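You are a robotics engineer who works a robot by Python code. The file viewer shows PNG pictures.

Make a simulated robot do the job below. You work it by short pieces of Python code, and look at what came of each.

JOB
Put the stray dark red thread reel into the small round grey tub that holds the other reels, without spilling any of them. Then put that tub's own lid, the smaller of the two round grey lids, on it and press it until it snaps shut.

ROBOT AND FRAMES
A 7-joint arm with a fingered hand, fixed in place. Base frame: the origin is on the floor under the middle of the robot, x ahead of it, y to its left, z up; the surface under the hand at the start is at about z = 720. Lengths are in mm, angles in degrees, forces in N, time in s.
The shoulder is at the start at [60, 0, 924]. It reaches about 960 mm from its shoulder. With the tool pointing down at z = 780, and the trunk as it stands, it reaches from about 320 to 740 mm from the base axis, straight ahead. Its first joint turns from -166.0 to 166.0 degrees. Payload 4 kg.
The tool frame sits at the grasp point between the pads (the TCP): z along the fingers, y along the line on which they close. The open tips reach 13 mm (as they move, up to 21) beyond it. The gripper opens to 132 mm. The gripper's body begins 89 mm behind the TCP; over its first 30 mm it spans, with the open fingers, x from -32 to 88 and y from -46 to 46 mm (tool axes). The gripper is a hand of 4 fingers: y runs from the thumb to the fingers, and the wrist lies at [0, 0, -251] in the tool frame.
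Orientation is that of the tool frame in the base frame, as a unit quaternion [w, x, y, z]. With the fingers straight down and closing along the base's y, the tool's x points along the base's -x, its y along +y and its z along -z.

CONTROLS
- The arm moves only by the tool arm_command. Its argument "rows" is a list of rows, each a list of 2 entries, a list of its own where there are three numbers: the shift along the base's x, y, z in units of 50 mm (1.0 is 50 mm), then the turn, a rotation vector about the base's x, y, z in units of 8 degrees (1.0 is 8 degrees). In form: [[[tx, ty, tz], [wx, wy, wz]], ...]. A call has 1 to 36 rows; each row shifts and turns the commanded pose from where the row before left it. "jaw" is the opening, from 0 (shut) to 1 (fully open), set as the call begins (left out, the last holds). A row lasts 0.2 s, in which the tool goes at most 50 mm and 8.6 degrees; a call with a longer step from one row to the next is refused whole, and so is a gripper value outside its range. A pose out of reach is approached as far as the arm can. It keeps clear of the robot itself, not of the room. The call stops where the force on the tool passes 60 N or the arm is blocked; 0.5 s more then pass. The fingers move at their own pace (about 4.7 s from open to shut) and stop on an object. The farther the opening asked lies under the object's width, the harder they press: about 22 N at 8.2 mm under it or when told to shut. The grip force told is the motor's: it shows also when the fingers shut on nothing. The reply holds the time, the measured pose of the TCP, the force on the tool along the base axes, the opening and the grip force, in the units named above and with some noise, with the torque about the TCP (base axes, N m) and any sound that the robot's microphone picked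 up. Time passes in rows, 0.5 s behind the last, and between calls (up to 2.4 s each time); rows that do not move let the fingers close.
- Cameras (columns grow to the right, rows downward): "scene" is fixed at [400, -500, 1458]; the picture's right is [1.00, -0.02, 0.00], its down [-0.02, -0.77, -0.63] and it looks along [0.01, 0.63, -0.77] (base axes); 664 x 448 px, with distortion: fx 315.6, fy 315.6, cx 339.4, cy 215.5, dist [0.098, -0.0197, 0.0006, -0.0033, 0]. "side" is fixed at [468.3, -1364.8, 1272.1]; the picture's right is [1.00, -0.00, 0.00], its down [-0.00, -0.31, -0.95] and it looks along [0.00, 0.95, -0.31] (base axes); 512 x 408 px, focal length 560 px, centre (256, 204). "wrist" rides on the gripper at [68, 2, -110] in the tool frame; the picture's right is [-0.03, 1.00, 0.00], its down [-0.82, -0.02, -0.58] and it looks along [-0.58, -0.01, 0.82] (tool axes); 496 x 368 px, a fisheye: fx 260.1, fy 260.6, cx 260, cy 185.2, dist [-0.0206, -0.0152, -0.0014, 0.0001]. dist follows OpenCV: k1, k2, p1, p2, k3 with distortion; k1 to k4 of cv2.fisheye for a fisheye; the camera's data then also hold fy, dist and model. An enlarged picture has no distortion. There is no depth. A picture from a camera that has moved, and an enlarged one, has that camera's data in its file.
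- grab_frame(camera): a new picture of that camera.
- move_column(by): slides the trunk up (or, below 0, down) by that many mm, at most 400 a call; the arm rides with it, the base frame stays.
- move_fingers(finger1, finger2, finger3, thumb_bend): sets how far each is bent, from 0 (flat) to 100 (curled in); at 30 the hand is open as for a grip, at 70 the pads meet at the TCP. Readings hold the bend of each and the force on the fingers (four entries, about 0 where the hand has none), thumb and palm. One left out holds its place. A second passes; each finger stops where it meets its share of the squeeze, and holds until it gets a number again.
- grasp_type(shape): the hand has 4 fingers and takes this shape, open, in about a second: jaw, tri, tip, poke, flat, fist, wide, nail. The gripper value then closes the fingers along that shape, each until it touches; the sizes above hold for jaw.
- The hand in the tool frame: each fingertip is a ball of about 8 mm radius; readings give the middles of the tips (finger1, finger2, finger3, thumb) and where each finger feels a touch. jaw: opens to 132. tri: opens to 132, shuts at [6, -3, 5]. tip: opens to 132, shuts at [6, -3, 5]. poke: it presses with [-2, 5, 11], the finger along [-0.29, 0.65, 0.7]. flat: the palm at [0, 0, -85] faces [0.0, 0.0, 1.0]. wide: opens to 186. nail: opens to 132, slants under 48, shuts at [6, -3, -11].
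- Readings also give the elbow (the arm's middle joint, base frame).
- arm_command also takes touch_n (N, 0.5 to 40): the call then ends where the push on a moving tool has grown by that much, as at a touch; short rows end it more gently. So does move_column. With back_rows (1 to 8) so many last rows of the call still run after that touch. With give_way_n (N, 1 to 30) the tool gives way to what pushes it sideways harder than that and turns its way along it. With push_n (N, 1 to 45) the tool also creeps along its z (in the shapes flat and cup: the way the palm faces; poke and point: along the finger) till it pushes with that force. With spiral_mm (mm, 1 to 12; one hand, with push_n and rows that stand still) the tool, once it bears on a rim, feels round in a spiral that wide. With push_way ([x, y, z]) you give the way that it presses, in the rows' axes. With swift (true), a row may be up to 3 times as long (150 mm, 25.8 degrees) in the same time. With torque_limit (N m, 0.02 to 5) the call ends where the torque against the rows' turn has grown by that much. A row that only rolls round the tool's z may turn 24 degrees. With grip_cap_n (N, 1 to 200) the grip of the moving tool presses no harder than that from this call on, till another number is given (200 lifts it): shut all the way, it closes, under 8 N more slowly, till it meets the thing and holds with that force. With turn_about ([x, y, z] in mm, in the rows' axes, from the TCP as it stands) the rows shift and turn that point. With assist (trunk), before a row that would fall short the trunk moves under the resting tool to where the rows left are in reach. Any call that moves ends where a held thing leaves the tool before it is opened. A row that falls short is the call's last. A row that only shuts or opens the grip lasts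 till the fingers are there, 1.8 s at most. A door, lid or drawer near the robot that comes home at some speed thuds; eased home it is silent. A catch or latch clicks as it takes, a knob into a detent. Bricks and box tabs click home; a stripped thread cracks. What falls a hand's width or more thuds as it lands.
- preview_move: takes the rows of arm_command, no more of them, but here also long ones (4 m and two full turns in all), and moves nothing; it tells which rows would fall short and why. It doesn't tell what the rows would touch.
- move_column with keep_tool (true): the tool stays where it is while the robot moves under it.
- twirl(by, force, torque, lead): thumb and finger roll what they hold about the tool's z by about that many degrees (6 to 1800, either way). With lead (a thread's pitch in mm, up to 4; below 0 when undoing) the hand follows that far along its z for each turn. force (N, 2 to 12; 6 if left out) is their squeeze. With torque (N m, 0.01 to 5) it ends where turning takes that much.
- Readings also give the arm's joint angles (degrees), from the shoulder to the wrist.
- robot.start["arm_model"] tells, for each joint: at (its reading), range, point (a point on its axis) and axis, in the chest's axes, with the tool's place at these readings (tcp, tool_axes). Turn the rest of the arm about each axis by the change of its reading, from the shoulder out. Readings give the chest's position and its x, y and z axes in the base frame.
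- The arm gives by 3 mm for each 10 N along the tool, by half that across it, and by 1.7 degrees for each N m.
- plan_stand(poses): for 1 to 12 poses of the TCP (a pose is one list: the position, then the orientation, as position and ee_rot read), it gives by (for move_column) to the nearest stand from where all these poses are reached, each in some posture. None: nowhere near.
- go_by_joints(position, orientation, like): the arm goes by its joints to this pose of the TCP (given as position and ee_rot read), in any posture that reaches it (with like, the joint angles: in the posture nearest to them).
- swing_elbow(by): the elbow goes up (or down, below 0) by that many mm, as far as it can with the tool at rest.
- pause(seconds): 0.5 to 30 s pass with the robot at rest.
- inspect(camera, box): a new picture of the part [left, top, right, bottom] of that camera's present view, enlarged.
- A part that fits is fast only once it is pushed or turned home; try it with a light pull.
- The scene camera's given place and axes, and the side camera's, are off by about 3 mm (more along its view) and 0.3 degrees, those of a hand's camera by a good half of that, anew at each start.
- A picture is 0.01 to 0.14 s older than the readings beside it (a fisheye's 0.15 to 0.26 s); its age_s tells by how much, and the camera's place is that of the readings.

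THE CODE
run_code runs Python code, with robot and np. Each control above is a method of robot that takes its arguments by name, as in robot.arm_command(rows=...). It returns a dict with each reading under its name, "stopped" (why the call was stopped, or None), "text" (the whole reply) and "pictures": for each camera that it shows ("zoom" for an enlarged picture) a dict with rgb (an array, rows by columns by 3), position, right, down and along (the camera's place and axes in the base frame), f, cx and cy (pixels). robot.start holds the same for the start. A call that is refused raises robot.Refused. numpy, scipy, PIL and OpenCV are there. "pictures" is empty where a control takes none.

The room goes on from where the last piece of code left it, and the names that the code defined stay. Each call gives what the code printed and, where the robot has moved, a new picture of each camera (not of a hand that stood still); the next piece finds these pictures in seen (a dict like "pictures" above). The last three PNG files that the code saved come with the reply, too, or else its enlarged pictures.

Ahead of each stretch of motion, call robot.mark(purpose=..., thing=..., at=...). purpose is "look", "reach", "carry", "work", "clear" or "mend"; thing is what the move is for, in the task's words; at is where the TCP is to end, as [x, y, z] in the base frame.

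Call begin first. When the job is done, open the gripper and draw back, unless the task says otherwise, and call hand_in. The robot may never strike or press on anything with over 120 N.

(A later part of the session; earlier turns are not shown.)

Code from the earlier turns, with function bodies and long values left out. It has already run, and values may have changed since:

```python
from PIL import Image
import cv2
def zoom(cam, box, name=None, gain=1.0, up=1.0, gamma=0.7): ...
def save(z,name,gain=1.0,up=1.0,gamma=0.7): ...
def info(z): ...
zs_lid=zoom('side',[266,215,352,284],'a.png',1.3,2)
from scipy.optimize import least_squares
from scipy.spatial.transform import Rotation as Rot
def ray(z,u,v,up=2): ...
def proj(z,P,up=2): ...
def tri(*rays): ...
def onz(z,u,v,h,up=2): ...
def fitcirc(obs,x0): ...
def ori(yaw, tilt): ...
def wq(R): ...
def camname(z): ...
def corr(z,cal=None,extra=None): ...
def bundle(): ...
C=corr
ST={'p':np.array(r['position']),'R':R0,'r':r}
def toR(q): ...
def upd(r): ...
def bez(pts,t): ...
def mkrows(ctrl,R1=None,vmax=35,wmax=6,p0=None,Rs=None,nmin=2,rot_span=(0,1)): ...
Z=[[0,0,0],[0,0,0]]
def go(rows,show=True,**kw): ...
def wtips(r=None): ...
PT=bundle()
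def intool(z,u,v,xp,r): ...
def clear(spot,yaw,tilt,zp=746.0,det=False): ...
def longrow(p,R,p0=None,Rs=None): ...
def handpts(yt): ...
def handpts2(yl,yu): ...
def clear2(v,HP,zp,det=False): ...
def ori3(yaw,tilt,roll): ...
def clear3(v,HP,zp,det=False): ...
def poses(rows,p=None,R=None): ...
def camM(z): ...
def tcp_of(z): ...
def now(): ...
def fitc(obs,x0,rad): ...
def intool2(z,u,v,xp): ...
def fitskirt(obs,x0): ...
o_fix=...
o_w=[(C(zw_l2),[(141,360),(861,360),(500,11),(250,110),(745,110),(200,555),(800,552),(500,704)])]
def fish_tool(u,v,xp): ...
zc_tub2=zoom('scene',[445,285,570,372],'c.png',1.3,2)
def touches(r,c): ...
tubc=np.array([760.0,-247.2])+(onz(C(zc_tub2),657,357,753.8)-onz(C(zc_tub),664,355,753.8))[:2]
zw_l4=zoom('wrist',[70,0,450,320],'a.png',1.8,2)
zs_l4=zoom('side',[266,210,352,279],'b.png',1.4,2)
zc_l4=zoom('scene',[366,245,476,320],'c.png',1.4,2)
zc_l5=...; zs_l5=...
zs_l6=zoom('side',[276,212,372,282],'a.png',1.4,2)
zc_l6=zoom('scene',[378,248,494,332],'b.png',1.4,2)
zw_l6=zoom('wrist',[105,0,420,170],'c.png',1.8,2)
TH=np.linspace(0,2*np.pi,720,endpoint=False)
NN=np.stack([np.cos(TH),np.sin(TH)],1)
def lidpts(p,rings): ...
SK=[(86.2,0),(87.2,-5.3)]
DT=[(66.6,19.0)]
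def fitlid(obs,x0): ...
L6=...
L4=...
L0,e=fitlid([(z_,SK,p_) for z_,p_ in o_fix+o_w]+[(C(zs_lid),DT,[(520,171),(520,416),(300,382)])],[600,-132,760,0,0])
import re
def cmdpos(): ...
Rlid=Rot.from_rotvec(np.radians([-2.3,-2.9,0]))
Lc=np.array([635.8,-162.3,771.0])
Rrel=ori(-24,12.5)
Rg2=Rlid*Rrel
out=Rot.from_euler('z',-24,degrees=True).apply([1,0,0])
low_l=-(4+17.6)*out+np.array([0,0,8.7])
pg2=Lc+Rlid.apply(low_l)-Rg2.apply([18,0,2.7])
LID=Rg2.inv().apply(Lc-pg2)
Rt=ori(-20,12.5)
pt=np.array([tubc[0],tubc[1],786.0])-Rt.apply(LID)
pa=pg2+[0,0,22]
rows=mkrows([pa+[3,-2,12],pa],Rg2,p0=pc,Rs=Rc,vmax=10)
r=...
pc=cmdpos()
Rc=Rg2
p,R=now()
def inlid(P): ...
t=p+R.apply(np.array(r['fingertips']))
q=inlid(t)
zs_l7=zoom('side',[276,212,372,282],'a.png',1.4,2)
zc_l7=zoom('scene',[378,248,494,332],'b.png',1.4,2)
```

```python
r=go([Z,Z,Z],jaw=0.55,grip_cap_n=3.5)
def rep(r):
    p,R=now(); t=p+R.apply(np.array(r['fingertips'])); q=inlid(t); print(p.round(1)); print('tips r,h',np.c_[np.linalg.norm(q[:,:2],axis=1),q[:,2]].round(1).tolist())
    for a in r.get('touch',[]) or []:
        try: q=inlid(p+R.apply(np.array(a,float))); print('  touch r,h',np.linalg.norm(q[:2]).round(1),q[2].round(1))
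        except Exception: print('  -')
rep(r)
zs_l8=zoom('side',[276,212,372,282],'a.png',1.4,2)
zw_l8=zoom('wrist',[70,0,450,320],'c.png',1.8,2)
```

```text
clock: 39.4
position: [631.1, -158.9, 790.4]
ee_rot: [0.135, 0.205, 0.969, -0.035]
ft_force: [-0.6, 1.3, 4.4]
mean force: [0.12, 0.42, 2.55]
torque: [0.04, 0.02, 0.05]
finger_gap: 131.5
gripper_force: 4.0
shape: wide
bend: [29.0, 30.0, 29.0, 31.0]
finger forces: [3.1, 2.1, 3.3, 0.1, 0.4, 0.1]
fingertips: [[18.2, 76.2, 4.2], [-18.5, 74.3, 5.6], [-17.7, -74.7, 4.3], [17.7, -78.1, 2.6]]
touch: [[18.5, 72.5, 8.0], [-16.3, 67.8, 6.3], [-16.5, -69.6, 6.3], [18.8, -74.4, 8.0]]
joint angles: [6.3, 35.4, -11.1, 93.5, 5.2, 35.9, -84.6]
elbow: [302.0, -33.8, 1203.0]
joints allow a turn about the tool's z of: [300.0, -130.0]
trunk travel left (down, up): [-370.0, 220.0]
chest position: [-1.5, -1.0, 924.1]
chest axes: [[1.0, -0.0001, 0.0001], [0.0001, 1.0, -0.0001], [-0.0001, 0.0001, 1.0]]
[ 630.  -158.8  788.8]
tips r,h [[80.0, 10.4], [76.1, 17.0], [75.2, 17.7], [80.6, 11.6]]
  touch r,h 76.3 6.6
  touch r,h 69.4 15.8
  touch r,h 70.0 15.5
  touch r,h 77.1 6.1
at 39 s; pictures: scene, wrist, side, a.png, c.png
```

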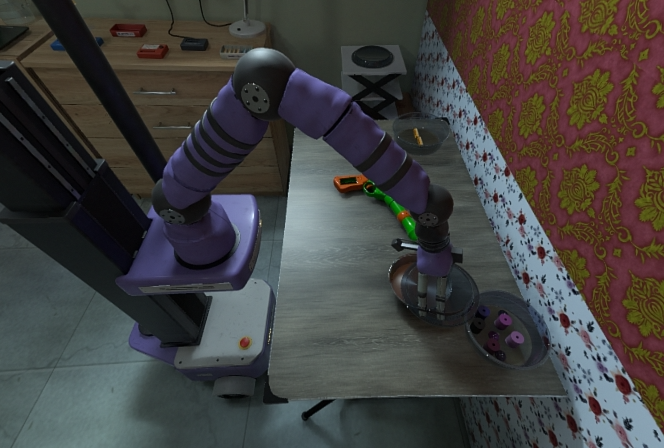

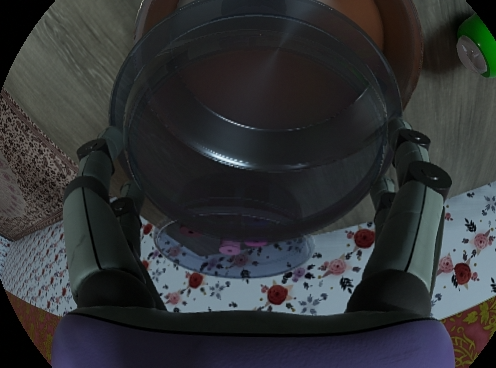

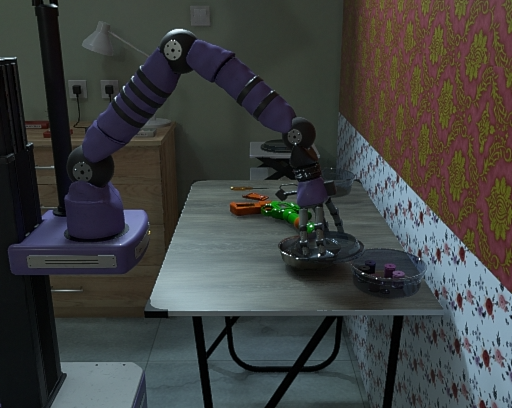

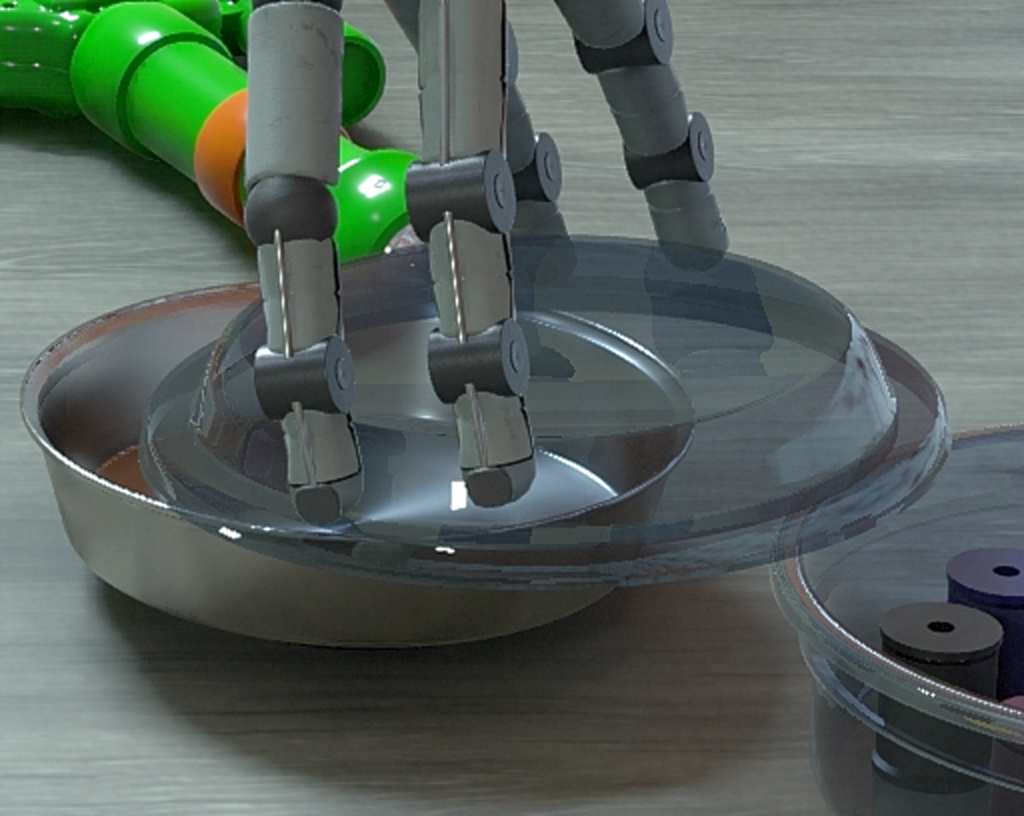

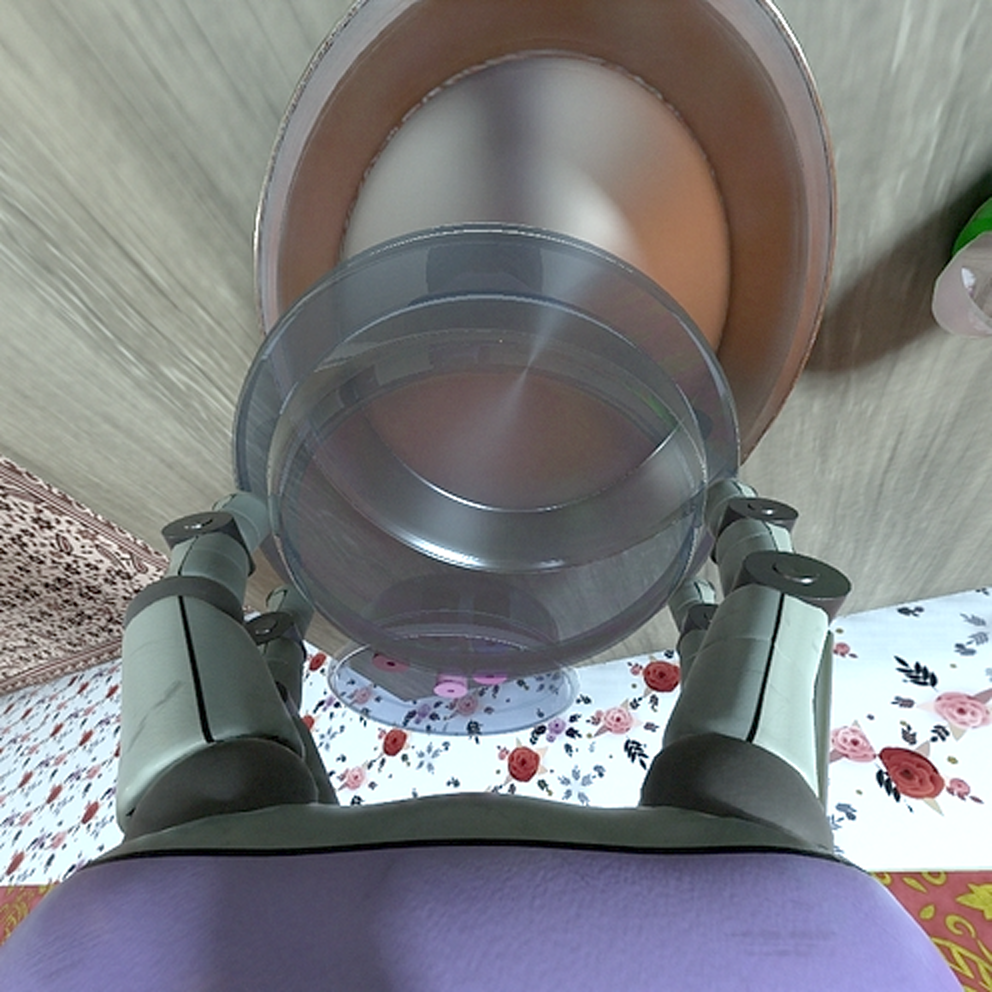

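```python
p,R=now(); pc=cmdpos(); print(p,pc)
Lc=np.array([636.6,-162.8,770.6])
LID=R.inv().apply(Lc-p)+[0,0,1.0]; print(LID)
Rt=ori(-20,12.8); pt=np.array([tubc[0]+0.5,tubc[1],785.5])-Rt.apply(LID); print(pt,np.linalg.norm(pt+Rt.apply([0,0,-251])-[59,0,924]))
rows=mkrows([pc+[0,0,34],pt+[-70,48,3],pt],Rt,p0=pc,Rs=Rc,vmax=24,rot_span=(0.15,1))
print([(a+b.apply(LID)).round(0).tolist() for a,b in poses(rows,pc,Rc)])
pv=robot.preview_move(rows=rows); print(pv['text'])
if pv['text'].startswith('every'):
    robot.mark(purpose='carry', thing='the smaller round grey lid', at=(pt-[0,0,9]).round(1).tolist())
    r=go(rows); pc,Rc=pt,Rt; p,R=now(); print(p)
    zw_l9=zoom('wrist',[70,0,450,320],'a.png',1.8,2)
    zs_l9=zoom('side',[346,232,432,300],'b.png',1.4,2)
    zc_l9=zoom('scene',[445,283,570,372],'c.png',1.4,2)
```

```text
[ 630.03671583 -158.81639501  788.84151188] [ 630.62402613 -159.92651174  786.23085013]
[-2.22771319 -0.749669   20.65130667]
[ 752.74465205 -244.58728924  805.14456186] 691.5507258355558
[[638.0, -164.0, 771.0], [641.0, -167.0, 780.0], [652.0, -174.0, 787.0], [667.0, -185.0, 790.0], [684.0, -197.0, 790.0], [702.0, -209.0, 789.0], [719.0, -221.0, 788.0], [735.0, -231.0, 787.0], [747.0, -240.0, 786.0], [756.0, -246.0, 786.0], [759.0, -248.0, 786.0]]
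every row is in reach
fingertips at the last pose, as now bent (base frame): [[763.0, -167.0, 797.0], [796.0, -181.0, 804.0], [745.0, -321.0, 805.0], [710.0, -312.0, 799.0]]
clock: 42.0
position: [753.4, -245.4, 805.0]
ee_rot: [0.11, 0.173, 0.979, -0.019]
ft_force: [0.0, 0.8, -0.3]
torque: [-0.02, 0.02, -0.05]
finger_gap: 130.4
gripper_force: 3.5
shape: wide
bend: [30.0, 30.0, 29.0, 31.0]
finger forces: [1.6, 1.3, 3.1, 0.0, 0.1, 0.1]
fingertips: [[17.0, 74.2, 4.5], [-18.5, 74.3, 5.6], [-17.7, -74.7, 4.3], [18.1, -76.5, 1.7]]
touch: [[17.7, 68.9, 7.7], [-17.0, 68.4, 6.5], [-17.6, -70.2, 5.4], -]
joint angles: [17.4, 63.1, -6.8, 34.9, 6.4, 69.3, -91.4]
elbow: [388.6, -109.6, 1059.7]
joints allow a turn about the tool's z of: [270.0, -90.0]
trunk travel left (down, up): [-370.0, 220.0]
chest position: [-1.1, -1.2, 924.0]
chest axes: [[1.0, -0.0001, -0.0005], [0.0001, 1.0, 0.0001], [0.0005, -0.0001, 1.0]]
[ 753.06341343 -244.87210647  805.46988144]
at 42 s; pictures: scene, wrist, side, a.png, b.png, c.png
```

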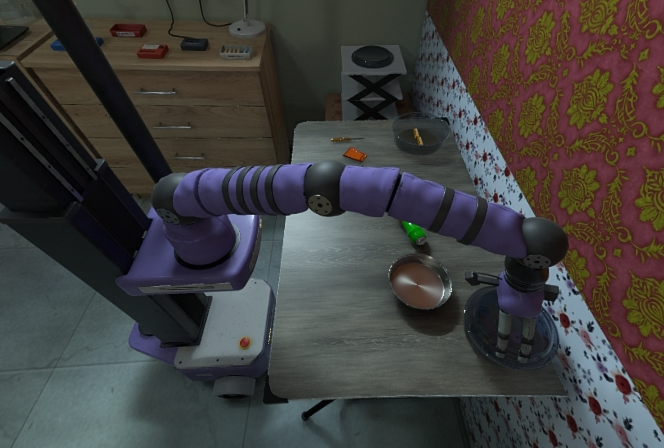

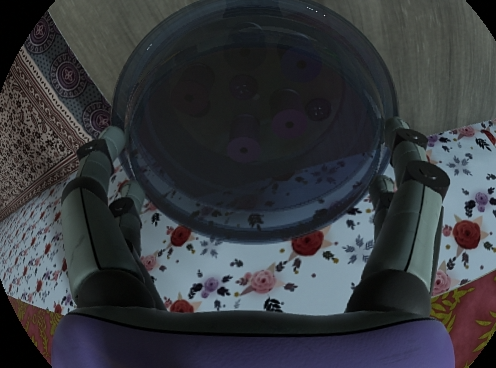

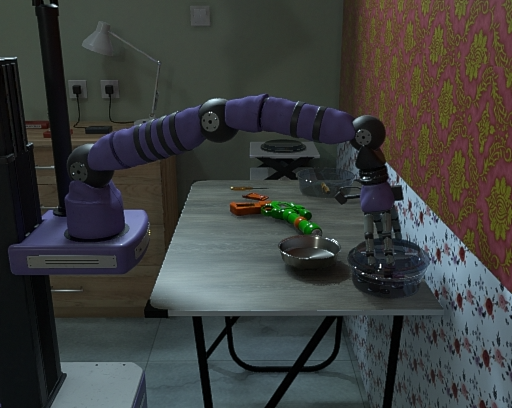

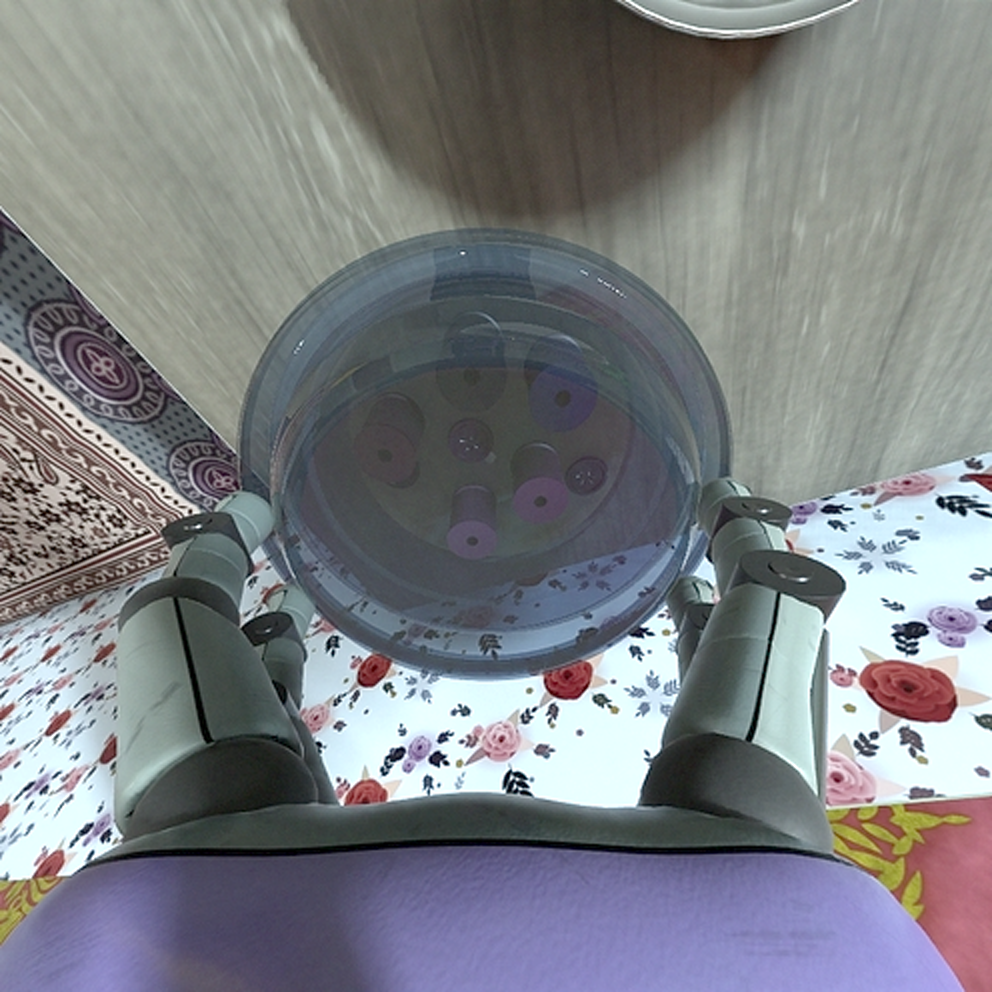

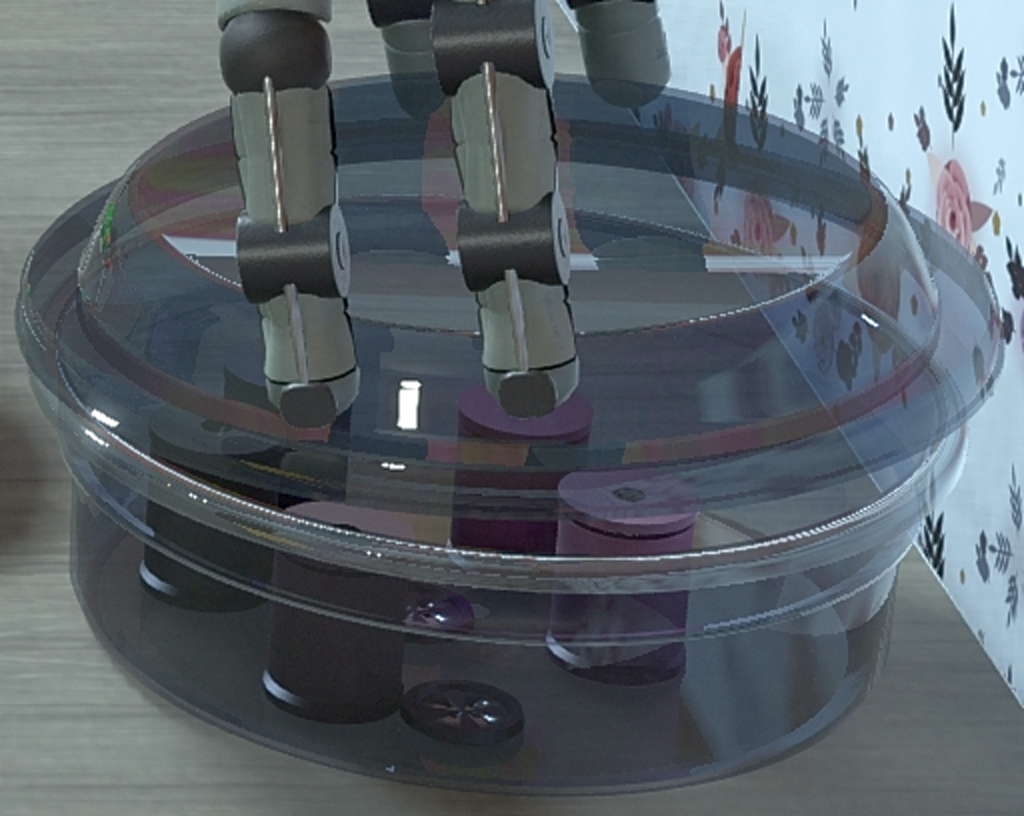

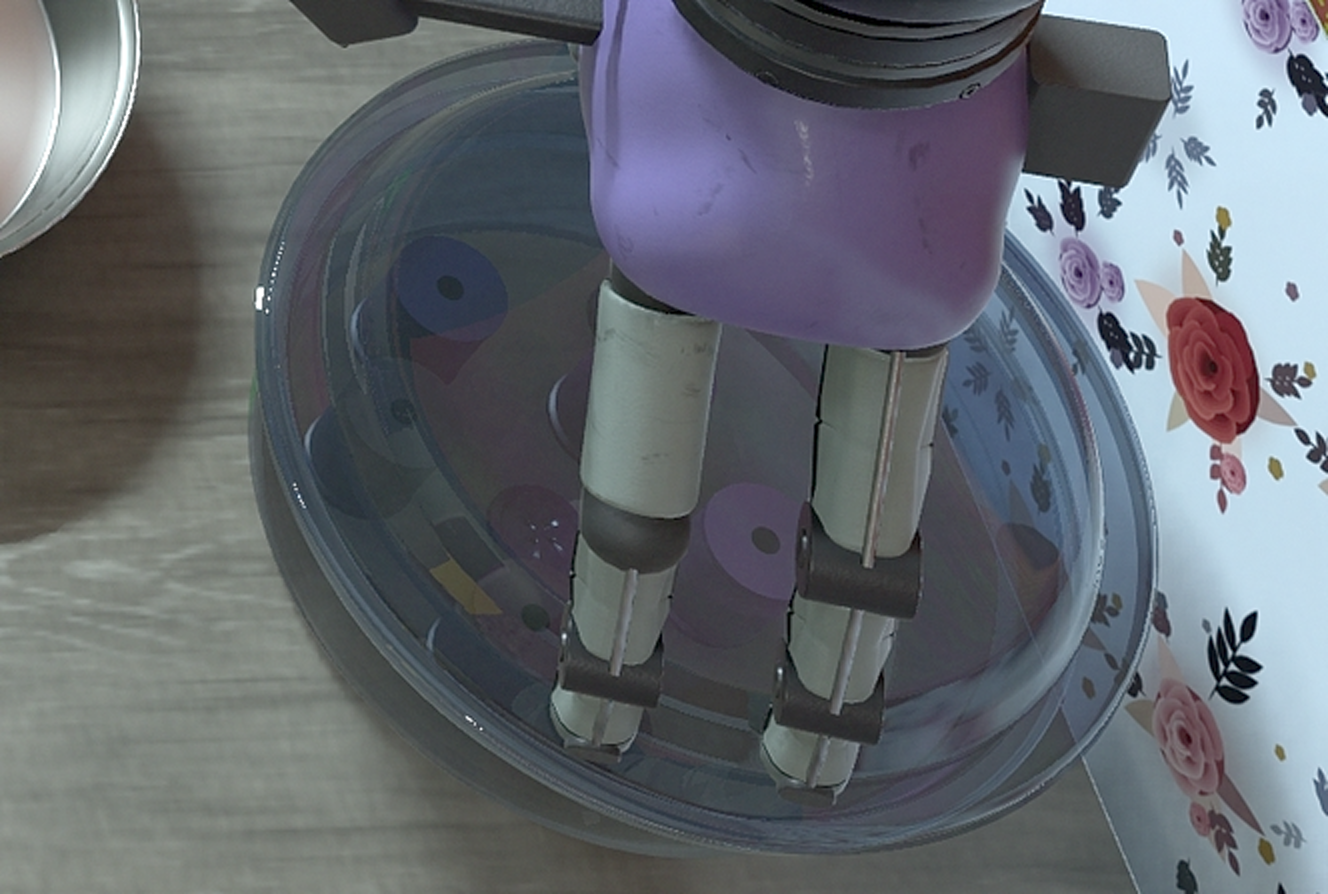

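```python
o9=[(C(zs_l9),SK,[(15,310),(1005,350),(55,218),(960,250),(975,415),(100,190)]),(C(zs_l9),DT,[(570,73),(200,117),(780,122),(600,334),(760,305)]),
 (C(zc_l9),SK,[(254,310),(540,41),(1159,550),(330,135),(420,68),(1080,335),(1100,742),(1000,817)])]
print(fitlid(o9,[759,-247,785,0,0]))
print(fitlid(o9+[(C(zw_l9),SK,[(236,450),(735,450),(485,229),(485,680),(310,285),(660,285)])],[759,-247,785,0,0]))
ot=[(C(zs_l5),[(28,355),(968,435),(410,194),(790,256),(230,211)]),(C(zc_l5),[(1084,570),(545,77),(880,200),(1010,340),(1030,745),(700,103),(900,838)]),(C(zc_tub2),[(247,330),(322,142)])]
print(fitskirt(ot,[758,-247,84,766,771]))
print('centre dot',onz(C(zc_l5),582,513,722),onz(C(zw_l9),481,457,722), 'reels from wrist',onz(C(zw_l9),472,541,753.8)-PT['pink'],onz(C(zw_l9),541,501,753.8)-PT['mag'])
def overlay(z,name,curves,gain=1.4):
    save(z,name,gain,2); im=np.array(Image.open(name))
    for P,col in curves:
        for u,v in proj(C(z),P)[::6]: cv2.circle(im,(int(round(u)),int(round(v))),1,col,-1)
    Image.fromarray(im).save(name)
L9=fitlid(o9,[759,-247,785,0,0])[0]
overlay(zs_l9,'a.png',[(lidpts(L9,SK+DT),(255,255,0))]); overlay(zc_l9,'b.png',[(lidpts(L9,SK+DT),(255,255,0))])
```

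```text
(array([ 758.6, -248.4,  786. ,   -1.9,   -2.5]), array([ 0.1,  0.4,  0.5,  0.5,  0.7,  0.2,  0.1, -0.6, -0.5,  0.5, -0.6,
        1. , -0. ,  1.1,  0.6,  1. , -0.8,  1.1, -0.5]))
(array([ 758.2, -248.4,  786.4,   -1.8,   -3. ]), array([-0.2,  0.8,  0.3, -0.1,  1.6,  0. , -0.5, -0.9, -1.1,  0.8,  0.1,
        0.6, -0.3,  1. ,  0.3,  0.7, -1.2,  1.3, -0.2,  0.1,  1.2, -1.4,
        4.1,  1.4,  2.6]))
(array([ 758.2, -247.6,   83.2,  764. ,  770.2]), array([ 0.4,  0.3, -0.2,  1.2, -0.7, -0.5, -0.8,  0.3,  0.7, -0.5, -0.5,
        0.2, -0.1,  0.4]))
centre dot [ 758.28672524 -248.15532783  722.        ] [ 757.14056373 -252.21748997  722.        ] reels from wrist [-1.03416516 -0.95654749 -0.05703499] [-0.95937037 -0.56565177 -0.07322502]
at 42 s; pictures: a.png, b.png
```

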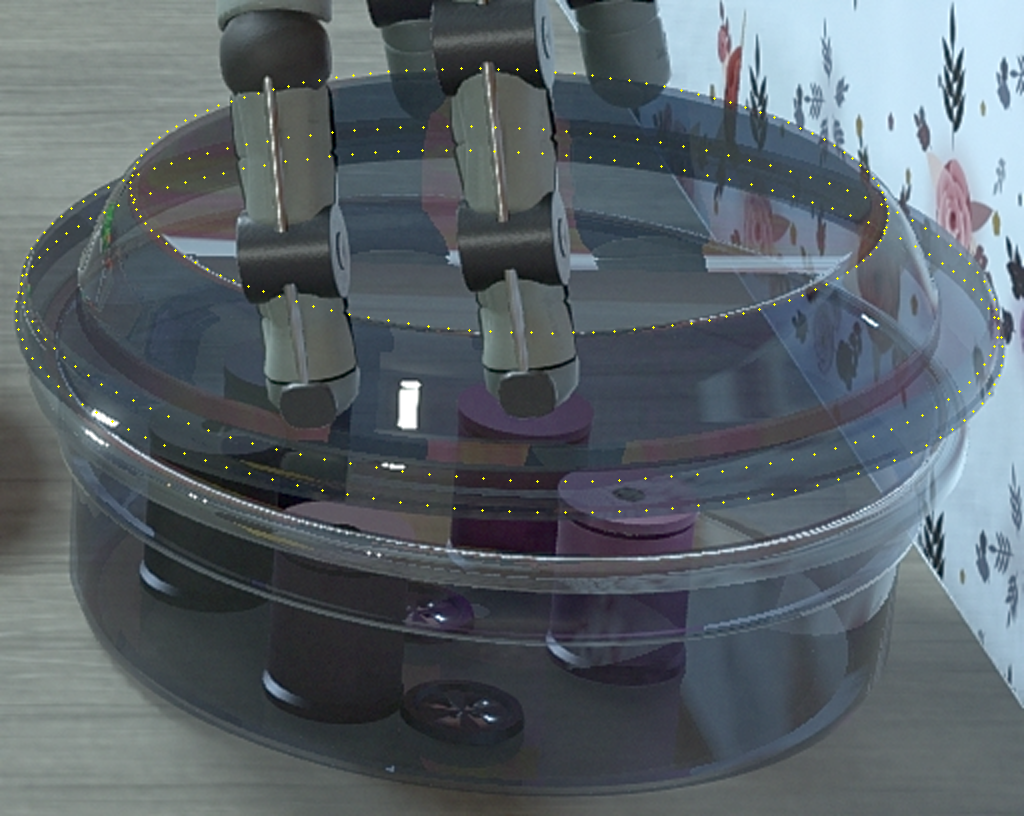

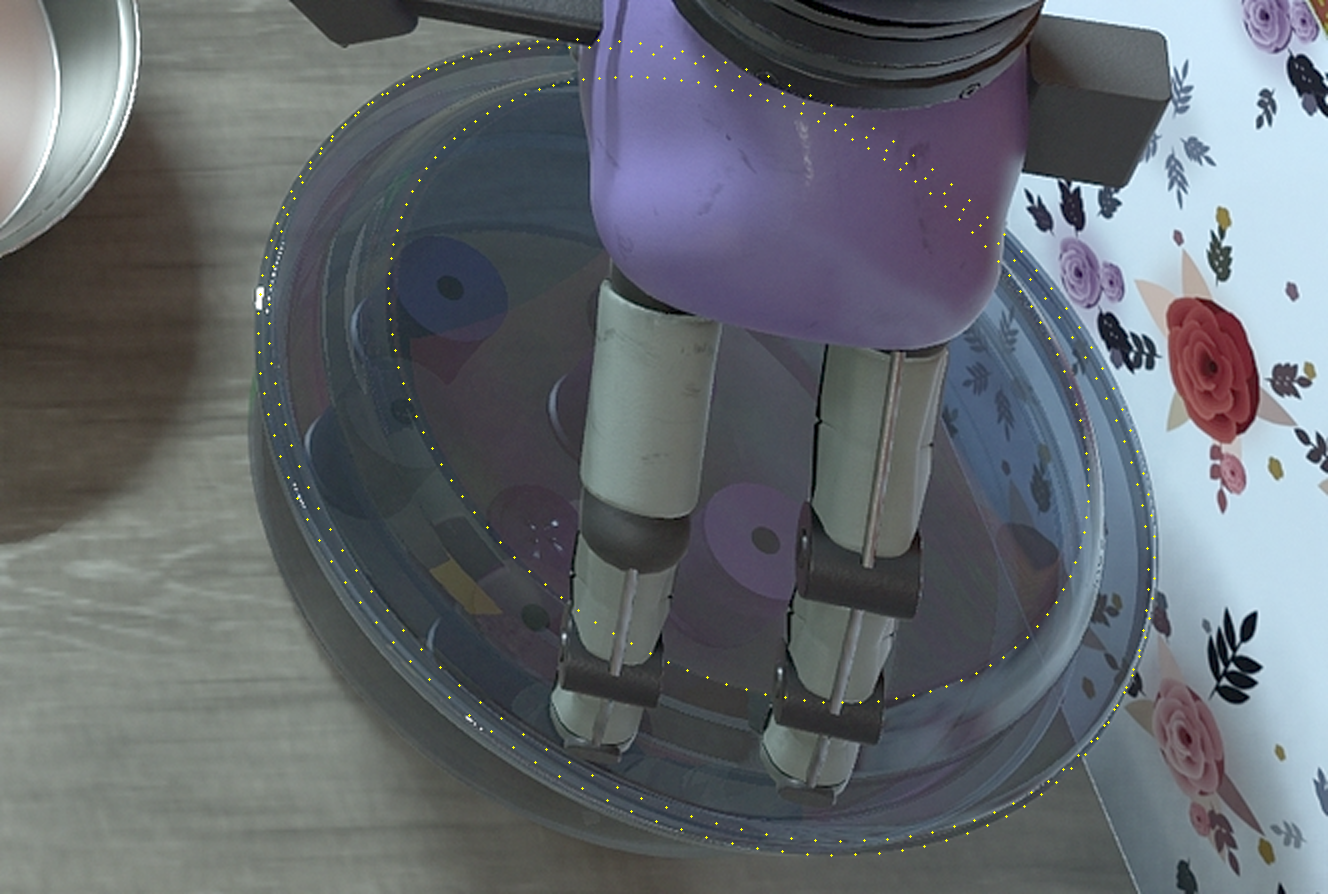

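```python
Lc=np.array([758.5,-248.4,786.0])
for k in (1.0,0.8,0.6,0.4):
    dR=Rot.from_rotvec(np.radians([1.5*(0.5+0.5*k),2.0*k,0]))
    Rn=dR*Rc; pn=np.array([758.2,-247.7,771.5])+dR.apply(pc-Lc)
    pm=pn+[0,0,9.0]
    rows=mkrows([pm],Rn,p0=pc,Rs=Rc,nmin=3)+[[[0,0,-1.8/50],[0,0,0]]]*5
    pv=robot.preview_move(rows=rows); dd=np.linalg.norm(pm+Rn.apply([0,0,-251])-[59,0,924]); print(k,dd,pv['text'][:200])
    if pv['text'].startswith('every') and dd<698.5: break
r=go(rows,touch_n=4); p,R=now(); pc=cmdpos(); Rc=Rn; print(p,pc)
zw_l10=zoom('wrist',[70,0,450,320],'a.png',1.8,2)
zs_l10=zoom('side',[346,232,432,300],'b.png',1.4,2)
zc_l10=zoom('scene',[445,283,570,372],'c.png',1.4,2)
```

```text
1.0 701.3472499268121 every row is in reach
fingertips at the last pose, as now bent (base frame): [[763.0, -169.0, 783.0], [796.0, -181.0, 790.0], [745.0, -321.0, 789.0], [711.0, -310.0, 784.0]]
0.8 699.3260406078526 every row is in reach
fingertips at the last pose, as now bent (base frame): [[763.0, -169.0, 783.0], [796.0, -181.0, 790.0], [745.0, -321.0, 789.0], [711.0, -311.0, 784.0]]
0.6 697.3051621815246 every row is in reach
fingertips at the last pose, as now bent (base frame): [[763.0, -169.0, 783.0], [796.0, -181.0, 790.0], [745.0, -321.0, 789.0], [710.0, -311.0, 784.0]]
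clock: 44.2
position: [753.8, -244.5, 791.5]
ee_rot: [0.1, 0.174, 0.98, -0.011]
ft_force: [-0.5, -0.8, 1.2]
torque: [0.01, -0.03, -0.01]
finger_gap: 128.9
gripper_force: 3.5
shape: wide
bend: [30.0, 31.0, 29.0, 31.0]
finger forces: [1.6, 1.2, 2.6, 0.1, 0.1, 0.1]
fingertips: [[17.0, 74.2, 4.5], [-17.9, 73.2, 4.7], [-17.7, -74.7, 4.3], [18.1, -76.5, 1.7]]
touch: [[17.9, 68.0, 8.4], [-16.9, 66.8, 6.7], [-16.9, -69.4, 5.8], -]
joint angles: [18.1, 65.8, -6.2, 31.5, 6.8, 71.5, -91.5]
elbow: [393.9, -113.9, 1041.9]
joints allow a turn about the tool's z of: [270.0, -90.0]
trunk travel left (down, up): [-370.0, 220.0]
chest position: [-1.4, -1.1, 924.0]
chest axes: [[1.0, -0.0001, -0.0001], [0.0001, 1.0, 0.0], [0.0001, 0.0, 1.0]]
stopped in row 8: the held thing left the tool; the commanded pose is now the measured one
[ 754.63882926 -245.22147866  791.82019042] [ 752.4864141  -244.60959688  791.21400529]
at 44 s; pictures: scene, wrist, side, a.png, b.png, c.png
```

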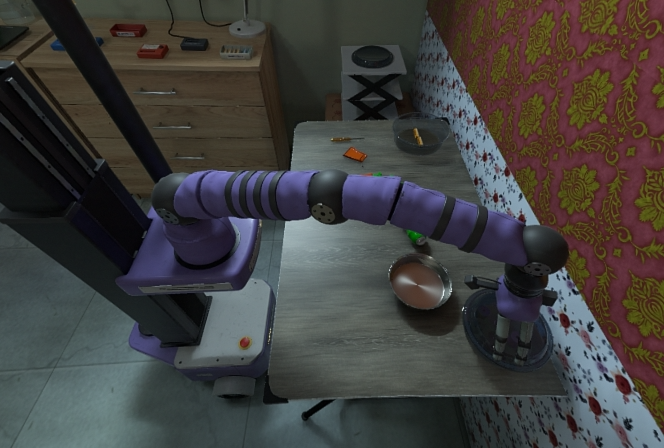

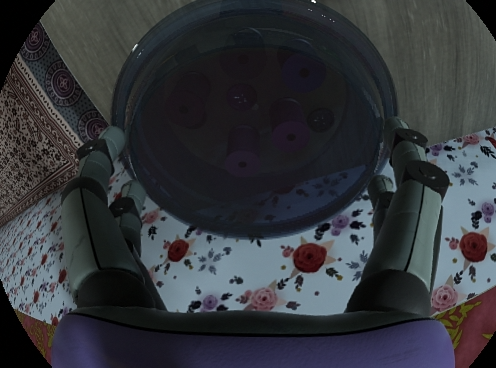

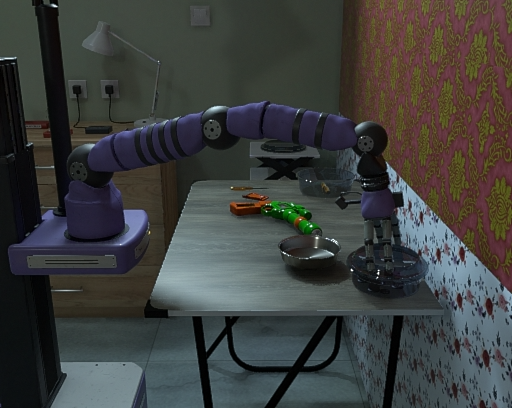

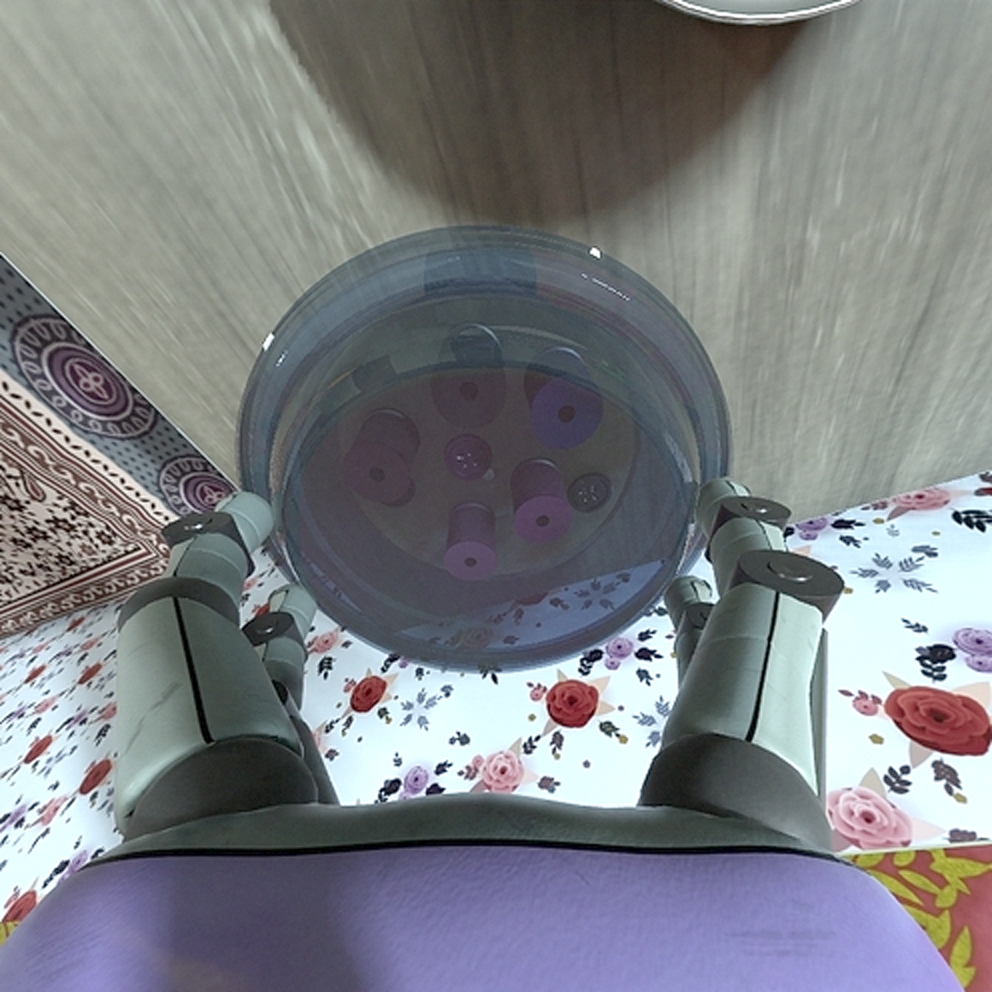

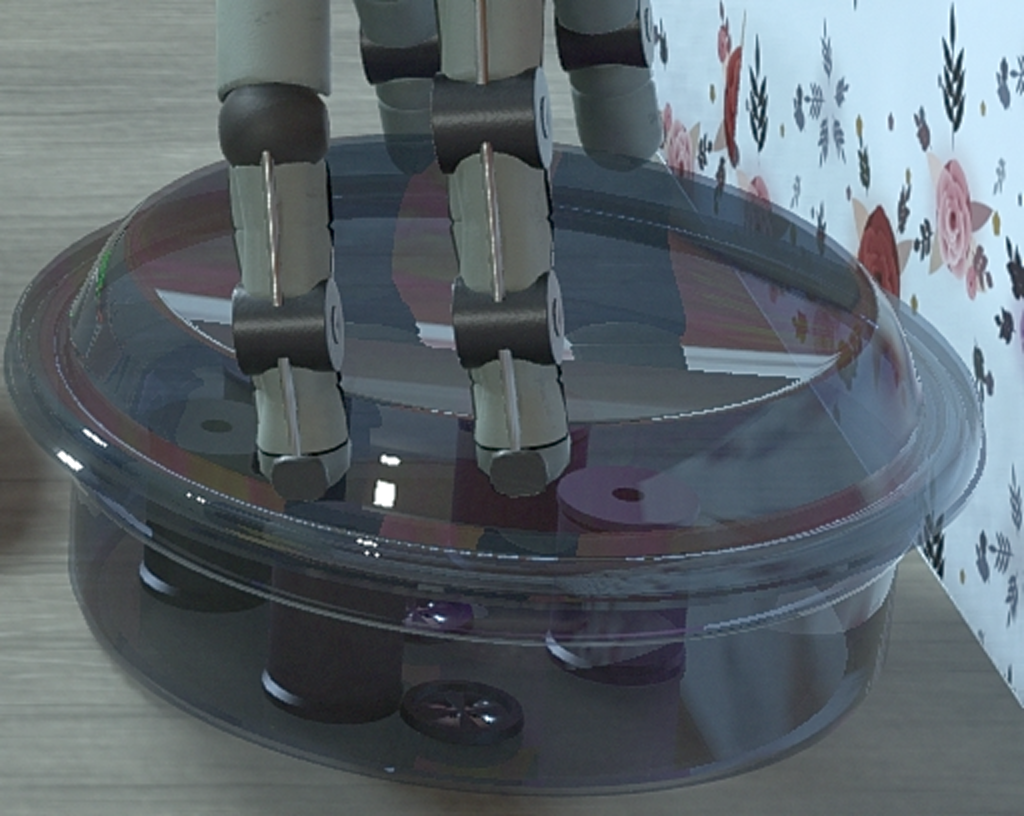

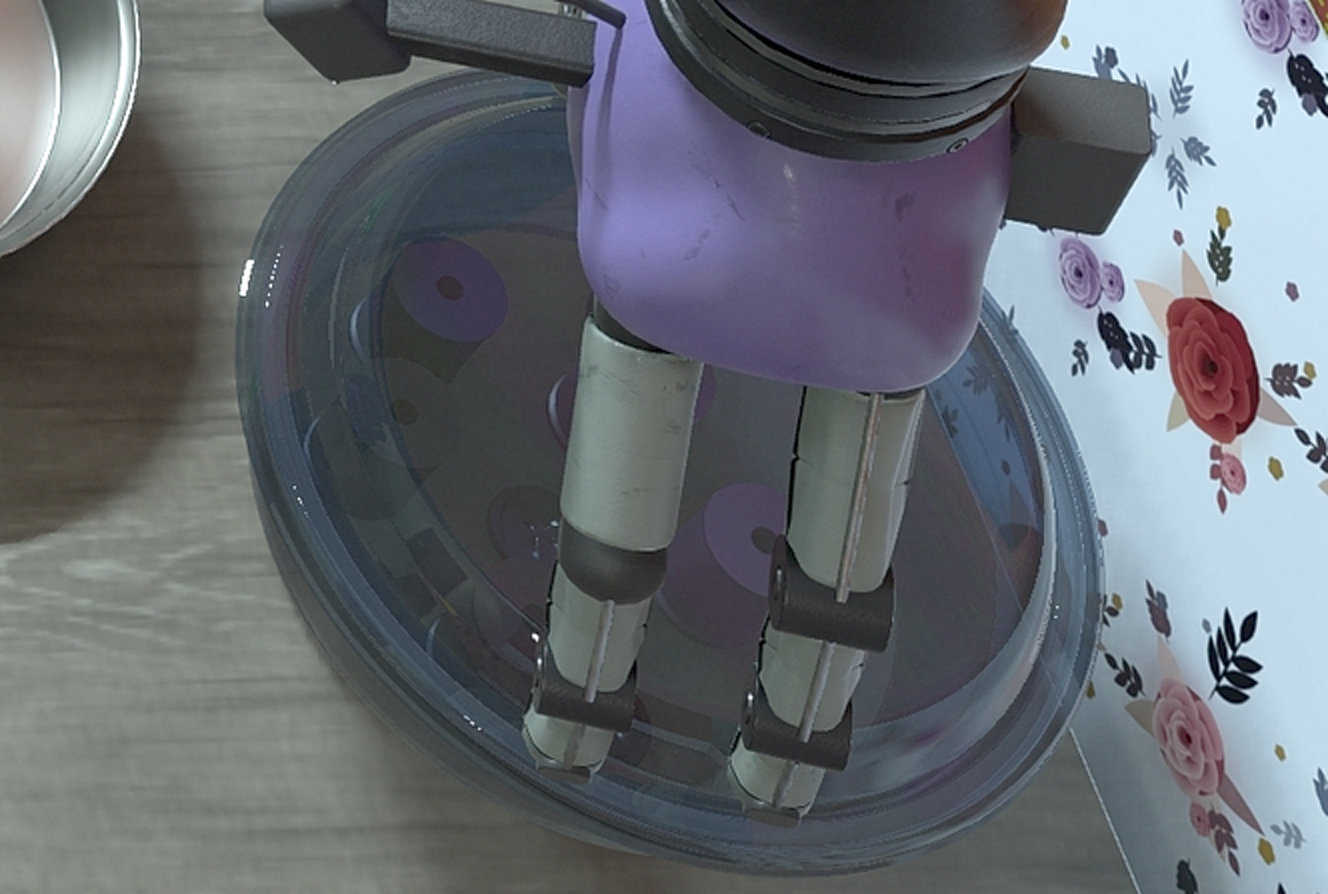

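```python
o10=[(C(zs_l10),SK,[(5,358),(986,440),(50,265),(940,330),(940,532),(100,227),(50,456)]),(C(zs_l10),DT,[(350,136),(200,166),(780,208),(600,424),(760,397)]),
 (C(zc_l10),SK,[(235,340),(470,69),(1106,570),(310,155),(400,91),(1040,350),(1060,745),(820,875),(960,840)])]
L10,e=fitlid(o10,[759,-247,772,0,0]); print(L10,e)
overlay(zs_l10,'a.png',[(lidpts(L10,SK+DT),(255,255,0))])
```

```text
[ 757.7 -248.2  771.6    0.4   -0.7] [ 0.2 -0.2  0.3  0.2  1.3  1.3  0.6 -0.9 -0.  -1.6 -0.  -0.8  0.6 -0.1
  0.3  0.2  0.2  1.6  0.3 -0.4  0.4]
at 44 s; pictures: a.png
```

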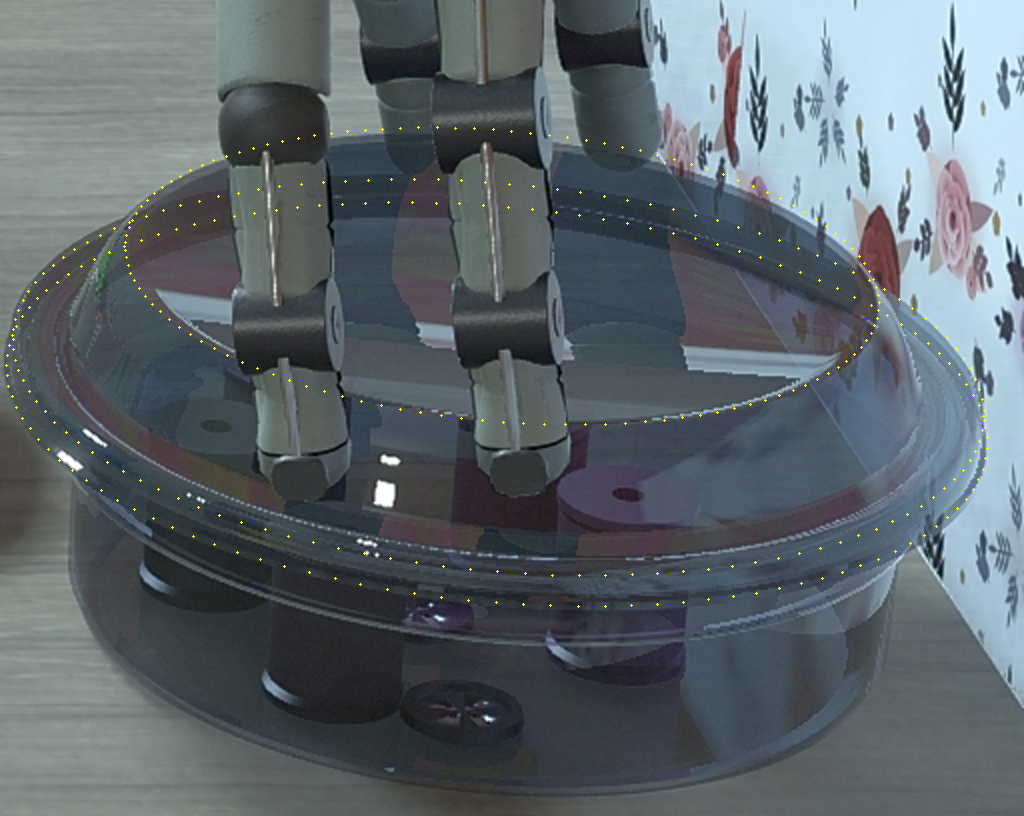

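```python
tubc=np.array([758.1,-247.9])
pc=np.array([753.4,-244.8,791.4]); Rc=ST['R']
Rpr=ori(-19.5,18); out=Rot.from_euler('z',-19.5,degrees=True).apply([1,0,0])
ptouch=np.array([tubc[0],tubc[1],798.0])-2*out-Rpr.apply([18,0,5.5])
pa=pc+[0,0,24]+3*out; Ra=ori(-20,14)
robot.mark(purpose='clear', thing='the smaller round grey lid', at=pa.round(1).tolist())
rowsA=[Z]+mkrows([pa],Ra,p0=pc,Rs=Rc,vmax=9)
pb=ptouch+[0,0,5]
rowsB=mkrows([(pa+pb)/2+[0,0,3],pb],Rpr,p0=pa,Rs=Ra,nmin=9)
pv=robot.preview_move(rows=rowsA+rowsB+[[[0,0,-0.6],[0,0,0]]]); print(pv['text'],pa,pb)
if pv['text'].startswith('every'):
    r=go(rowsA,jaw=0.78,grip_cap_n=200,show=False); print(r['stopped'],r['finger forces'],wtips().round(1))
    if r['stopped'] is None:
        robot.mark(purpose='reach', thing='the smaller round grey lid', at=ptouch.round(1).tolist())
        r=go(rowsB,jaw=0.40,show=False); print(r['stopped'],r['finger_gap'],wtips().round(1))
        r=go([[[0,0,-2/50],[0,0,0]]]*6,touch_n=4); print(wtips().round(1))
zs_l11=zoom('side',[346,232,432,300],'b.png',1.4,2)
zc_l11=zoom('scene',[445,283,570,372],'c.png',1.4,2)
```

```text
every row is in reach
fingertips at the last pose, as now bent (base frame): [[780.0, -177.0, 773.0], [812.0, -189.0, 784.0], [763.0, -329.0, 785.0], [729.0, -319.0, 776.0]] [ 756.22792447 -245.80142058  815.4       ] [ 770.74970568 -252.37949572  813.79311674]
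None [0.0, 0.1, 0.1, 0.1, 0.0, 0.0] [[ 768.1 -164.1  809.9]
 [ 801.3 -174.8  817.6]
 [ 745.5 -327.1  818.9]
 [ 713.2 -314.2  810.8]]
None 74.4 [[ 770.9 -203.4  804.1]
 [ 803.6 -216.   815. ]
 [ 772.8 -300.8  815.5]
 [ 740.7 -288.8  804.2]]
clock: 50.0
position: [769.7, -251.9, 809.5]
ee_rot: [0.154, 0.168, 0.973, -0.027]
ft_force: [-1.3, -0.3, 2.2]
torque: [0.1, -0.03, -0.03]
finger_gap: 74.4
gripper_force: 0.1
shape: wide
bend: [47.0, 48.0, 47.0, 48.0]
finger forces: [2.0, 0.0, 0.0, 0.1, 0.0, 0.0]
fingertips: [[18.3, 45.9, 4.6], [-18.4, 45.1, 5.2], [-18.1, -45.1, 5.0], [18.0, -44.6, 5.0]]
touch: [[23.2, 48.0, 14.5], -, -, -]
joint angles: [17.6, 62.0, -6.3, 37.2, 6.2, 62.9, -92.0]
elbow: [387.0, -110.1, 1062.7]
joints allow a turn about the tool's z of: [280.0, -90.0]
trunk travel left (down, up): [-370.0, 220.0]
chest position: [-1.4, -1.1, 924.0]
chest axes: [[1.0, -0.0001, -0.0001], [0.0001, 1.0, 0.0], [0.0001, 0.0, 1.0]]
stopped in row 5: the force on the tool changed by as much as was asked; the commanded pose now lies on the row's line, as far along as the tool got
[[ 770.  -203.3  799.4]
 [ 802.8 -215.8  810.2]
 [ 772.2 -300.7  810.4]
 [ 740.1 -288.7  799.2]]
at 50 s; pictures: scene, wrist, side, b.png, c.png
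```

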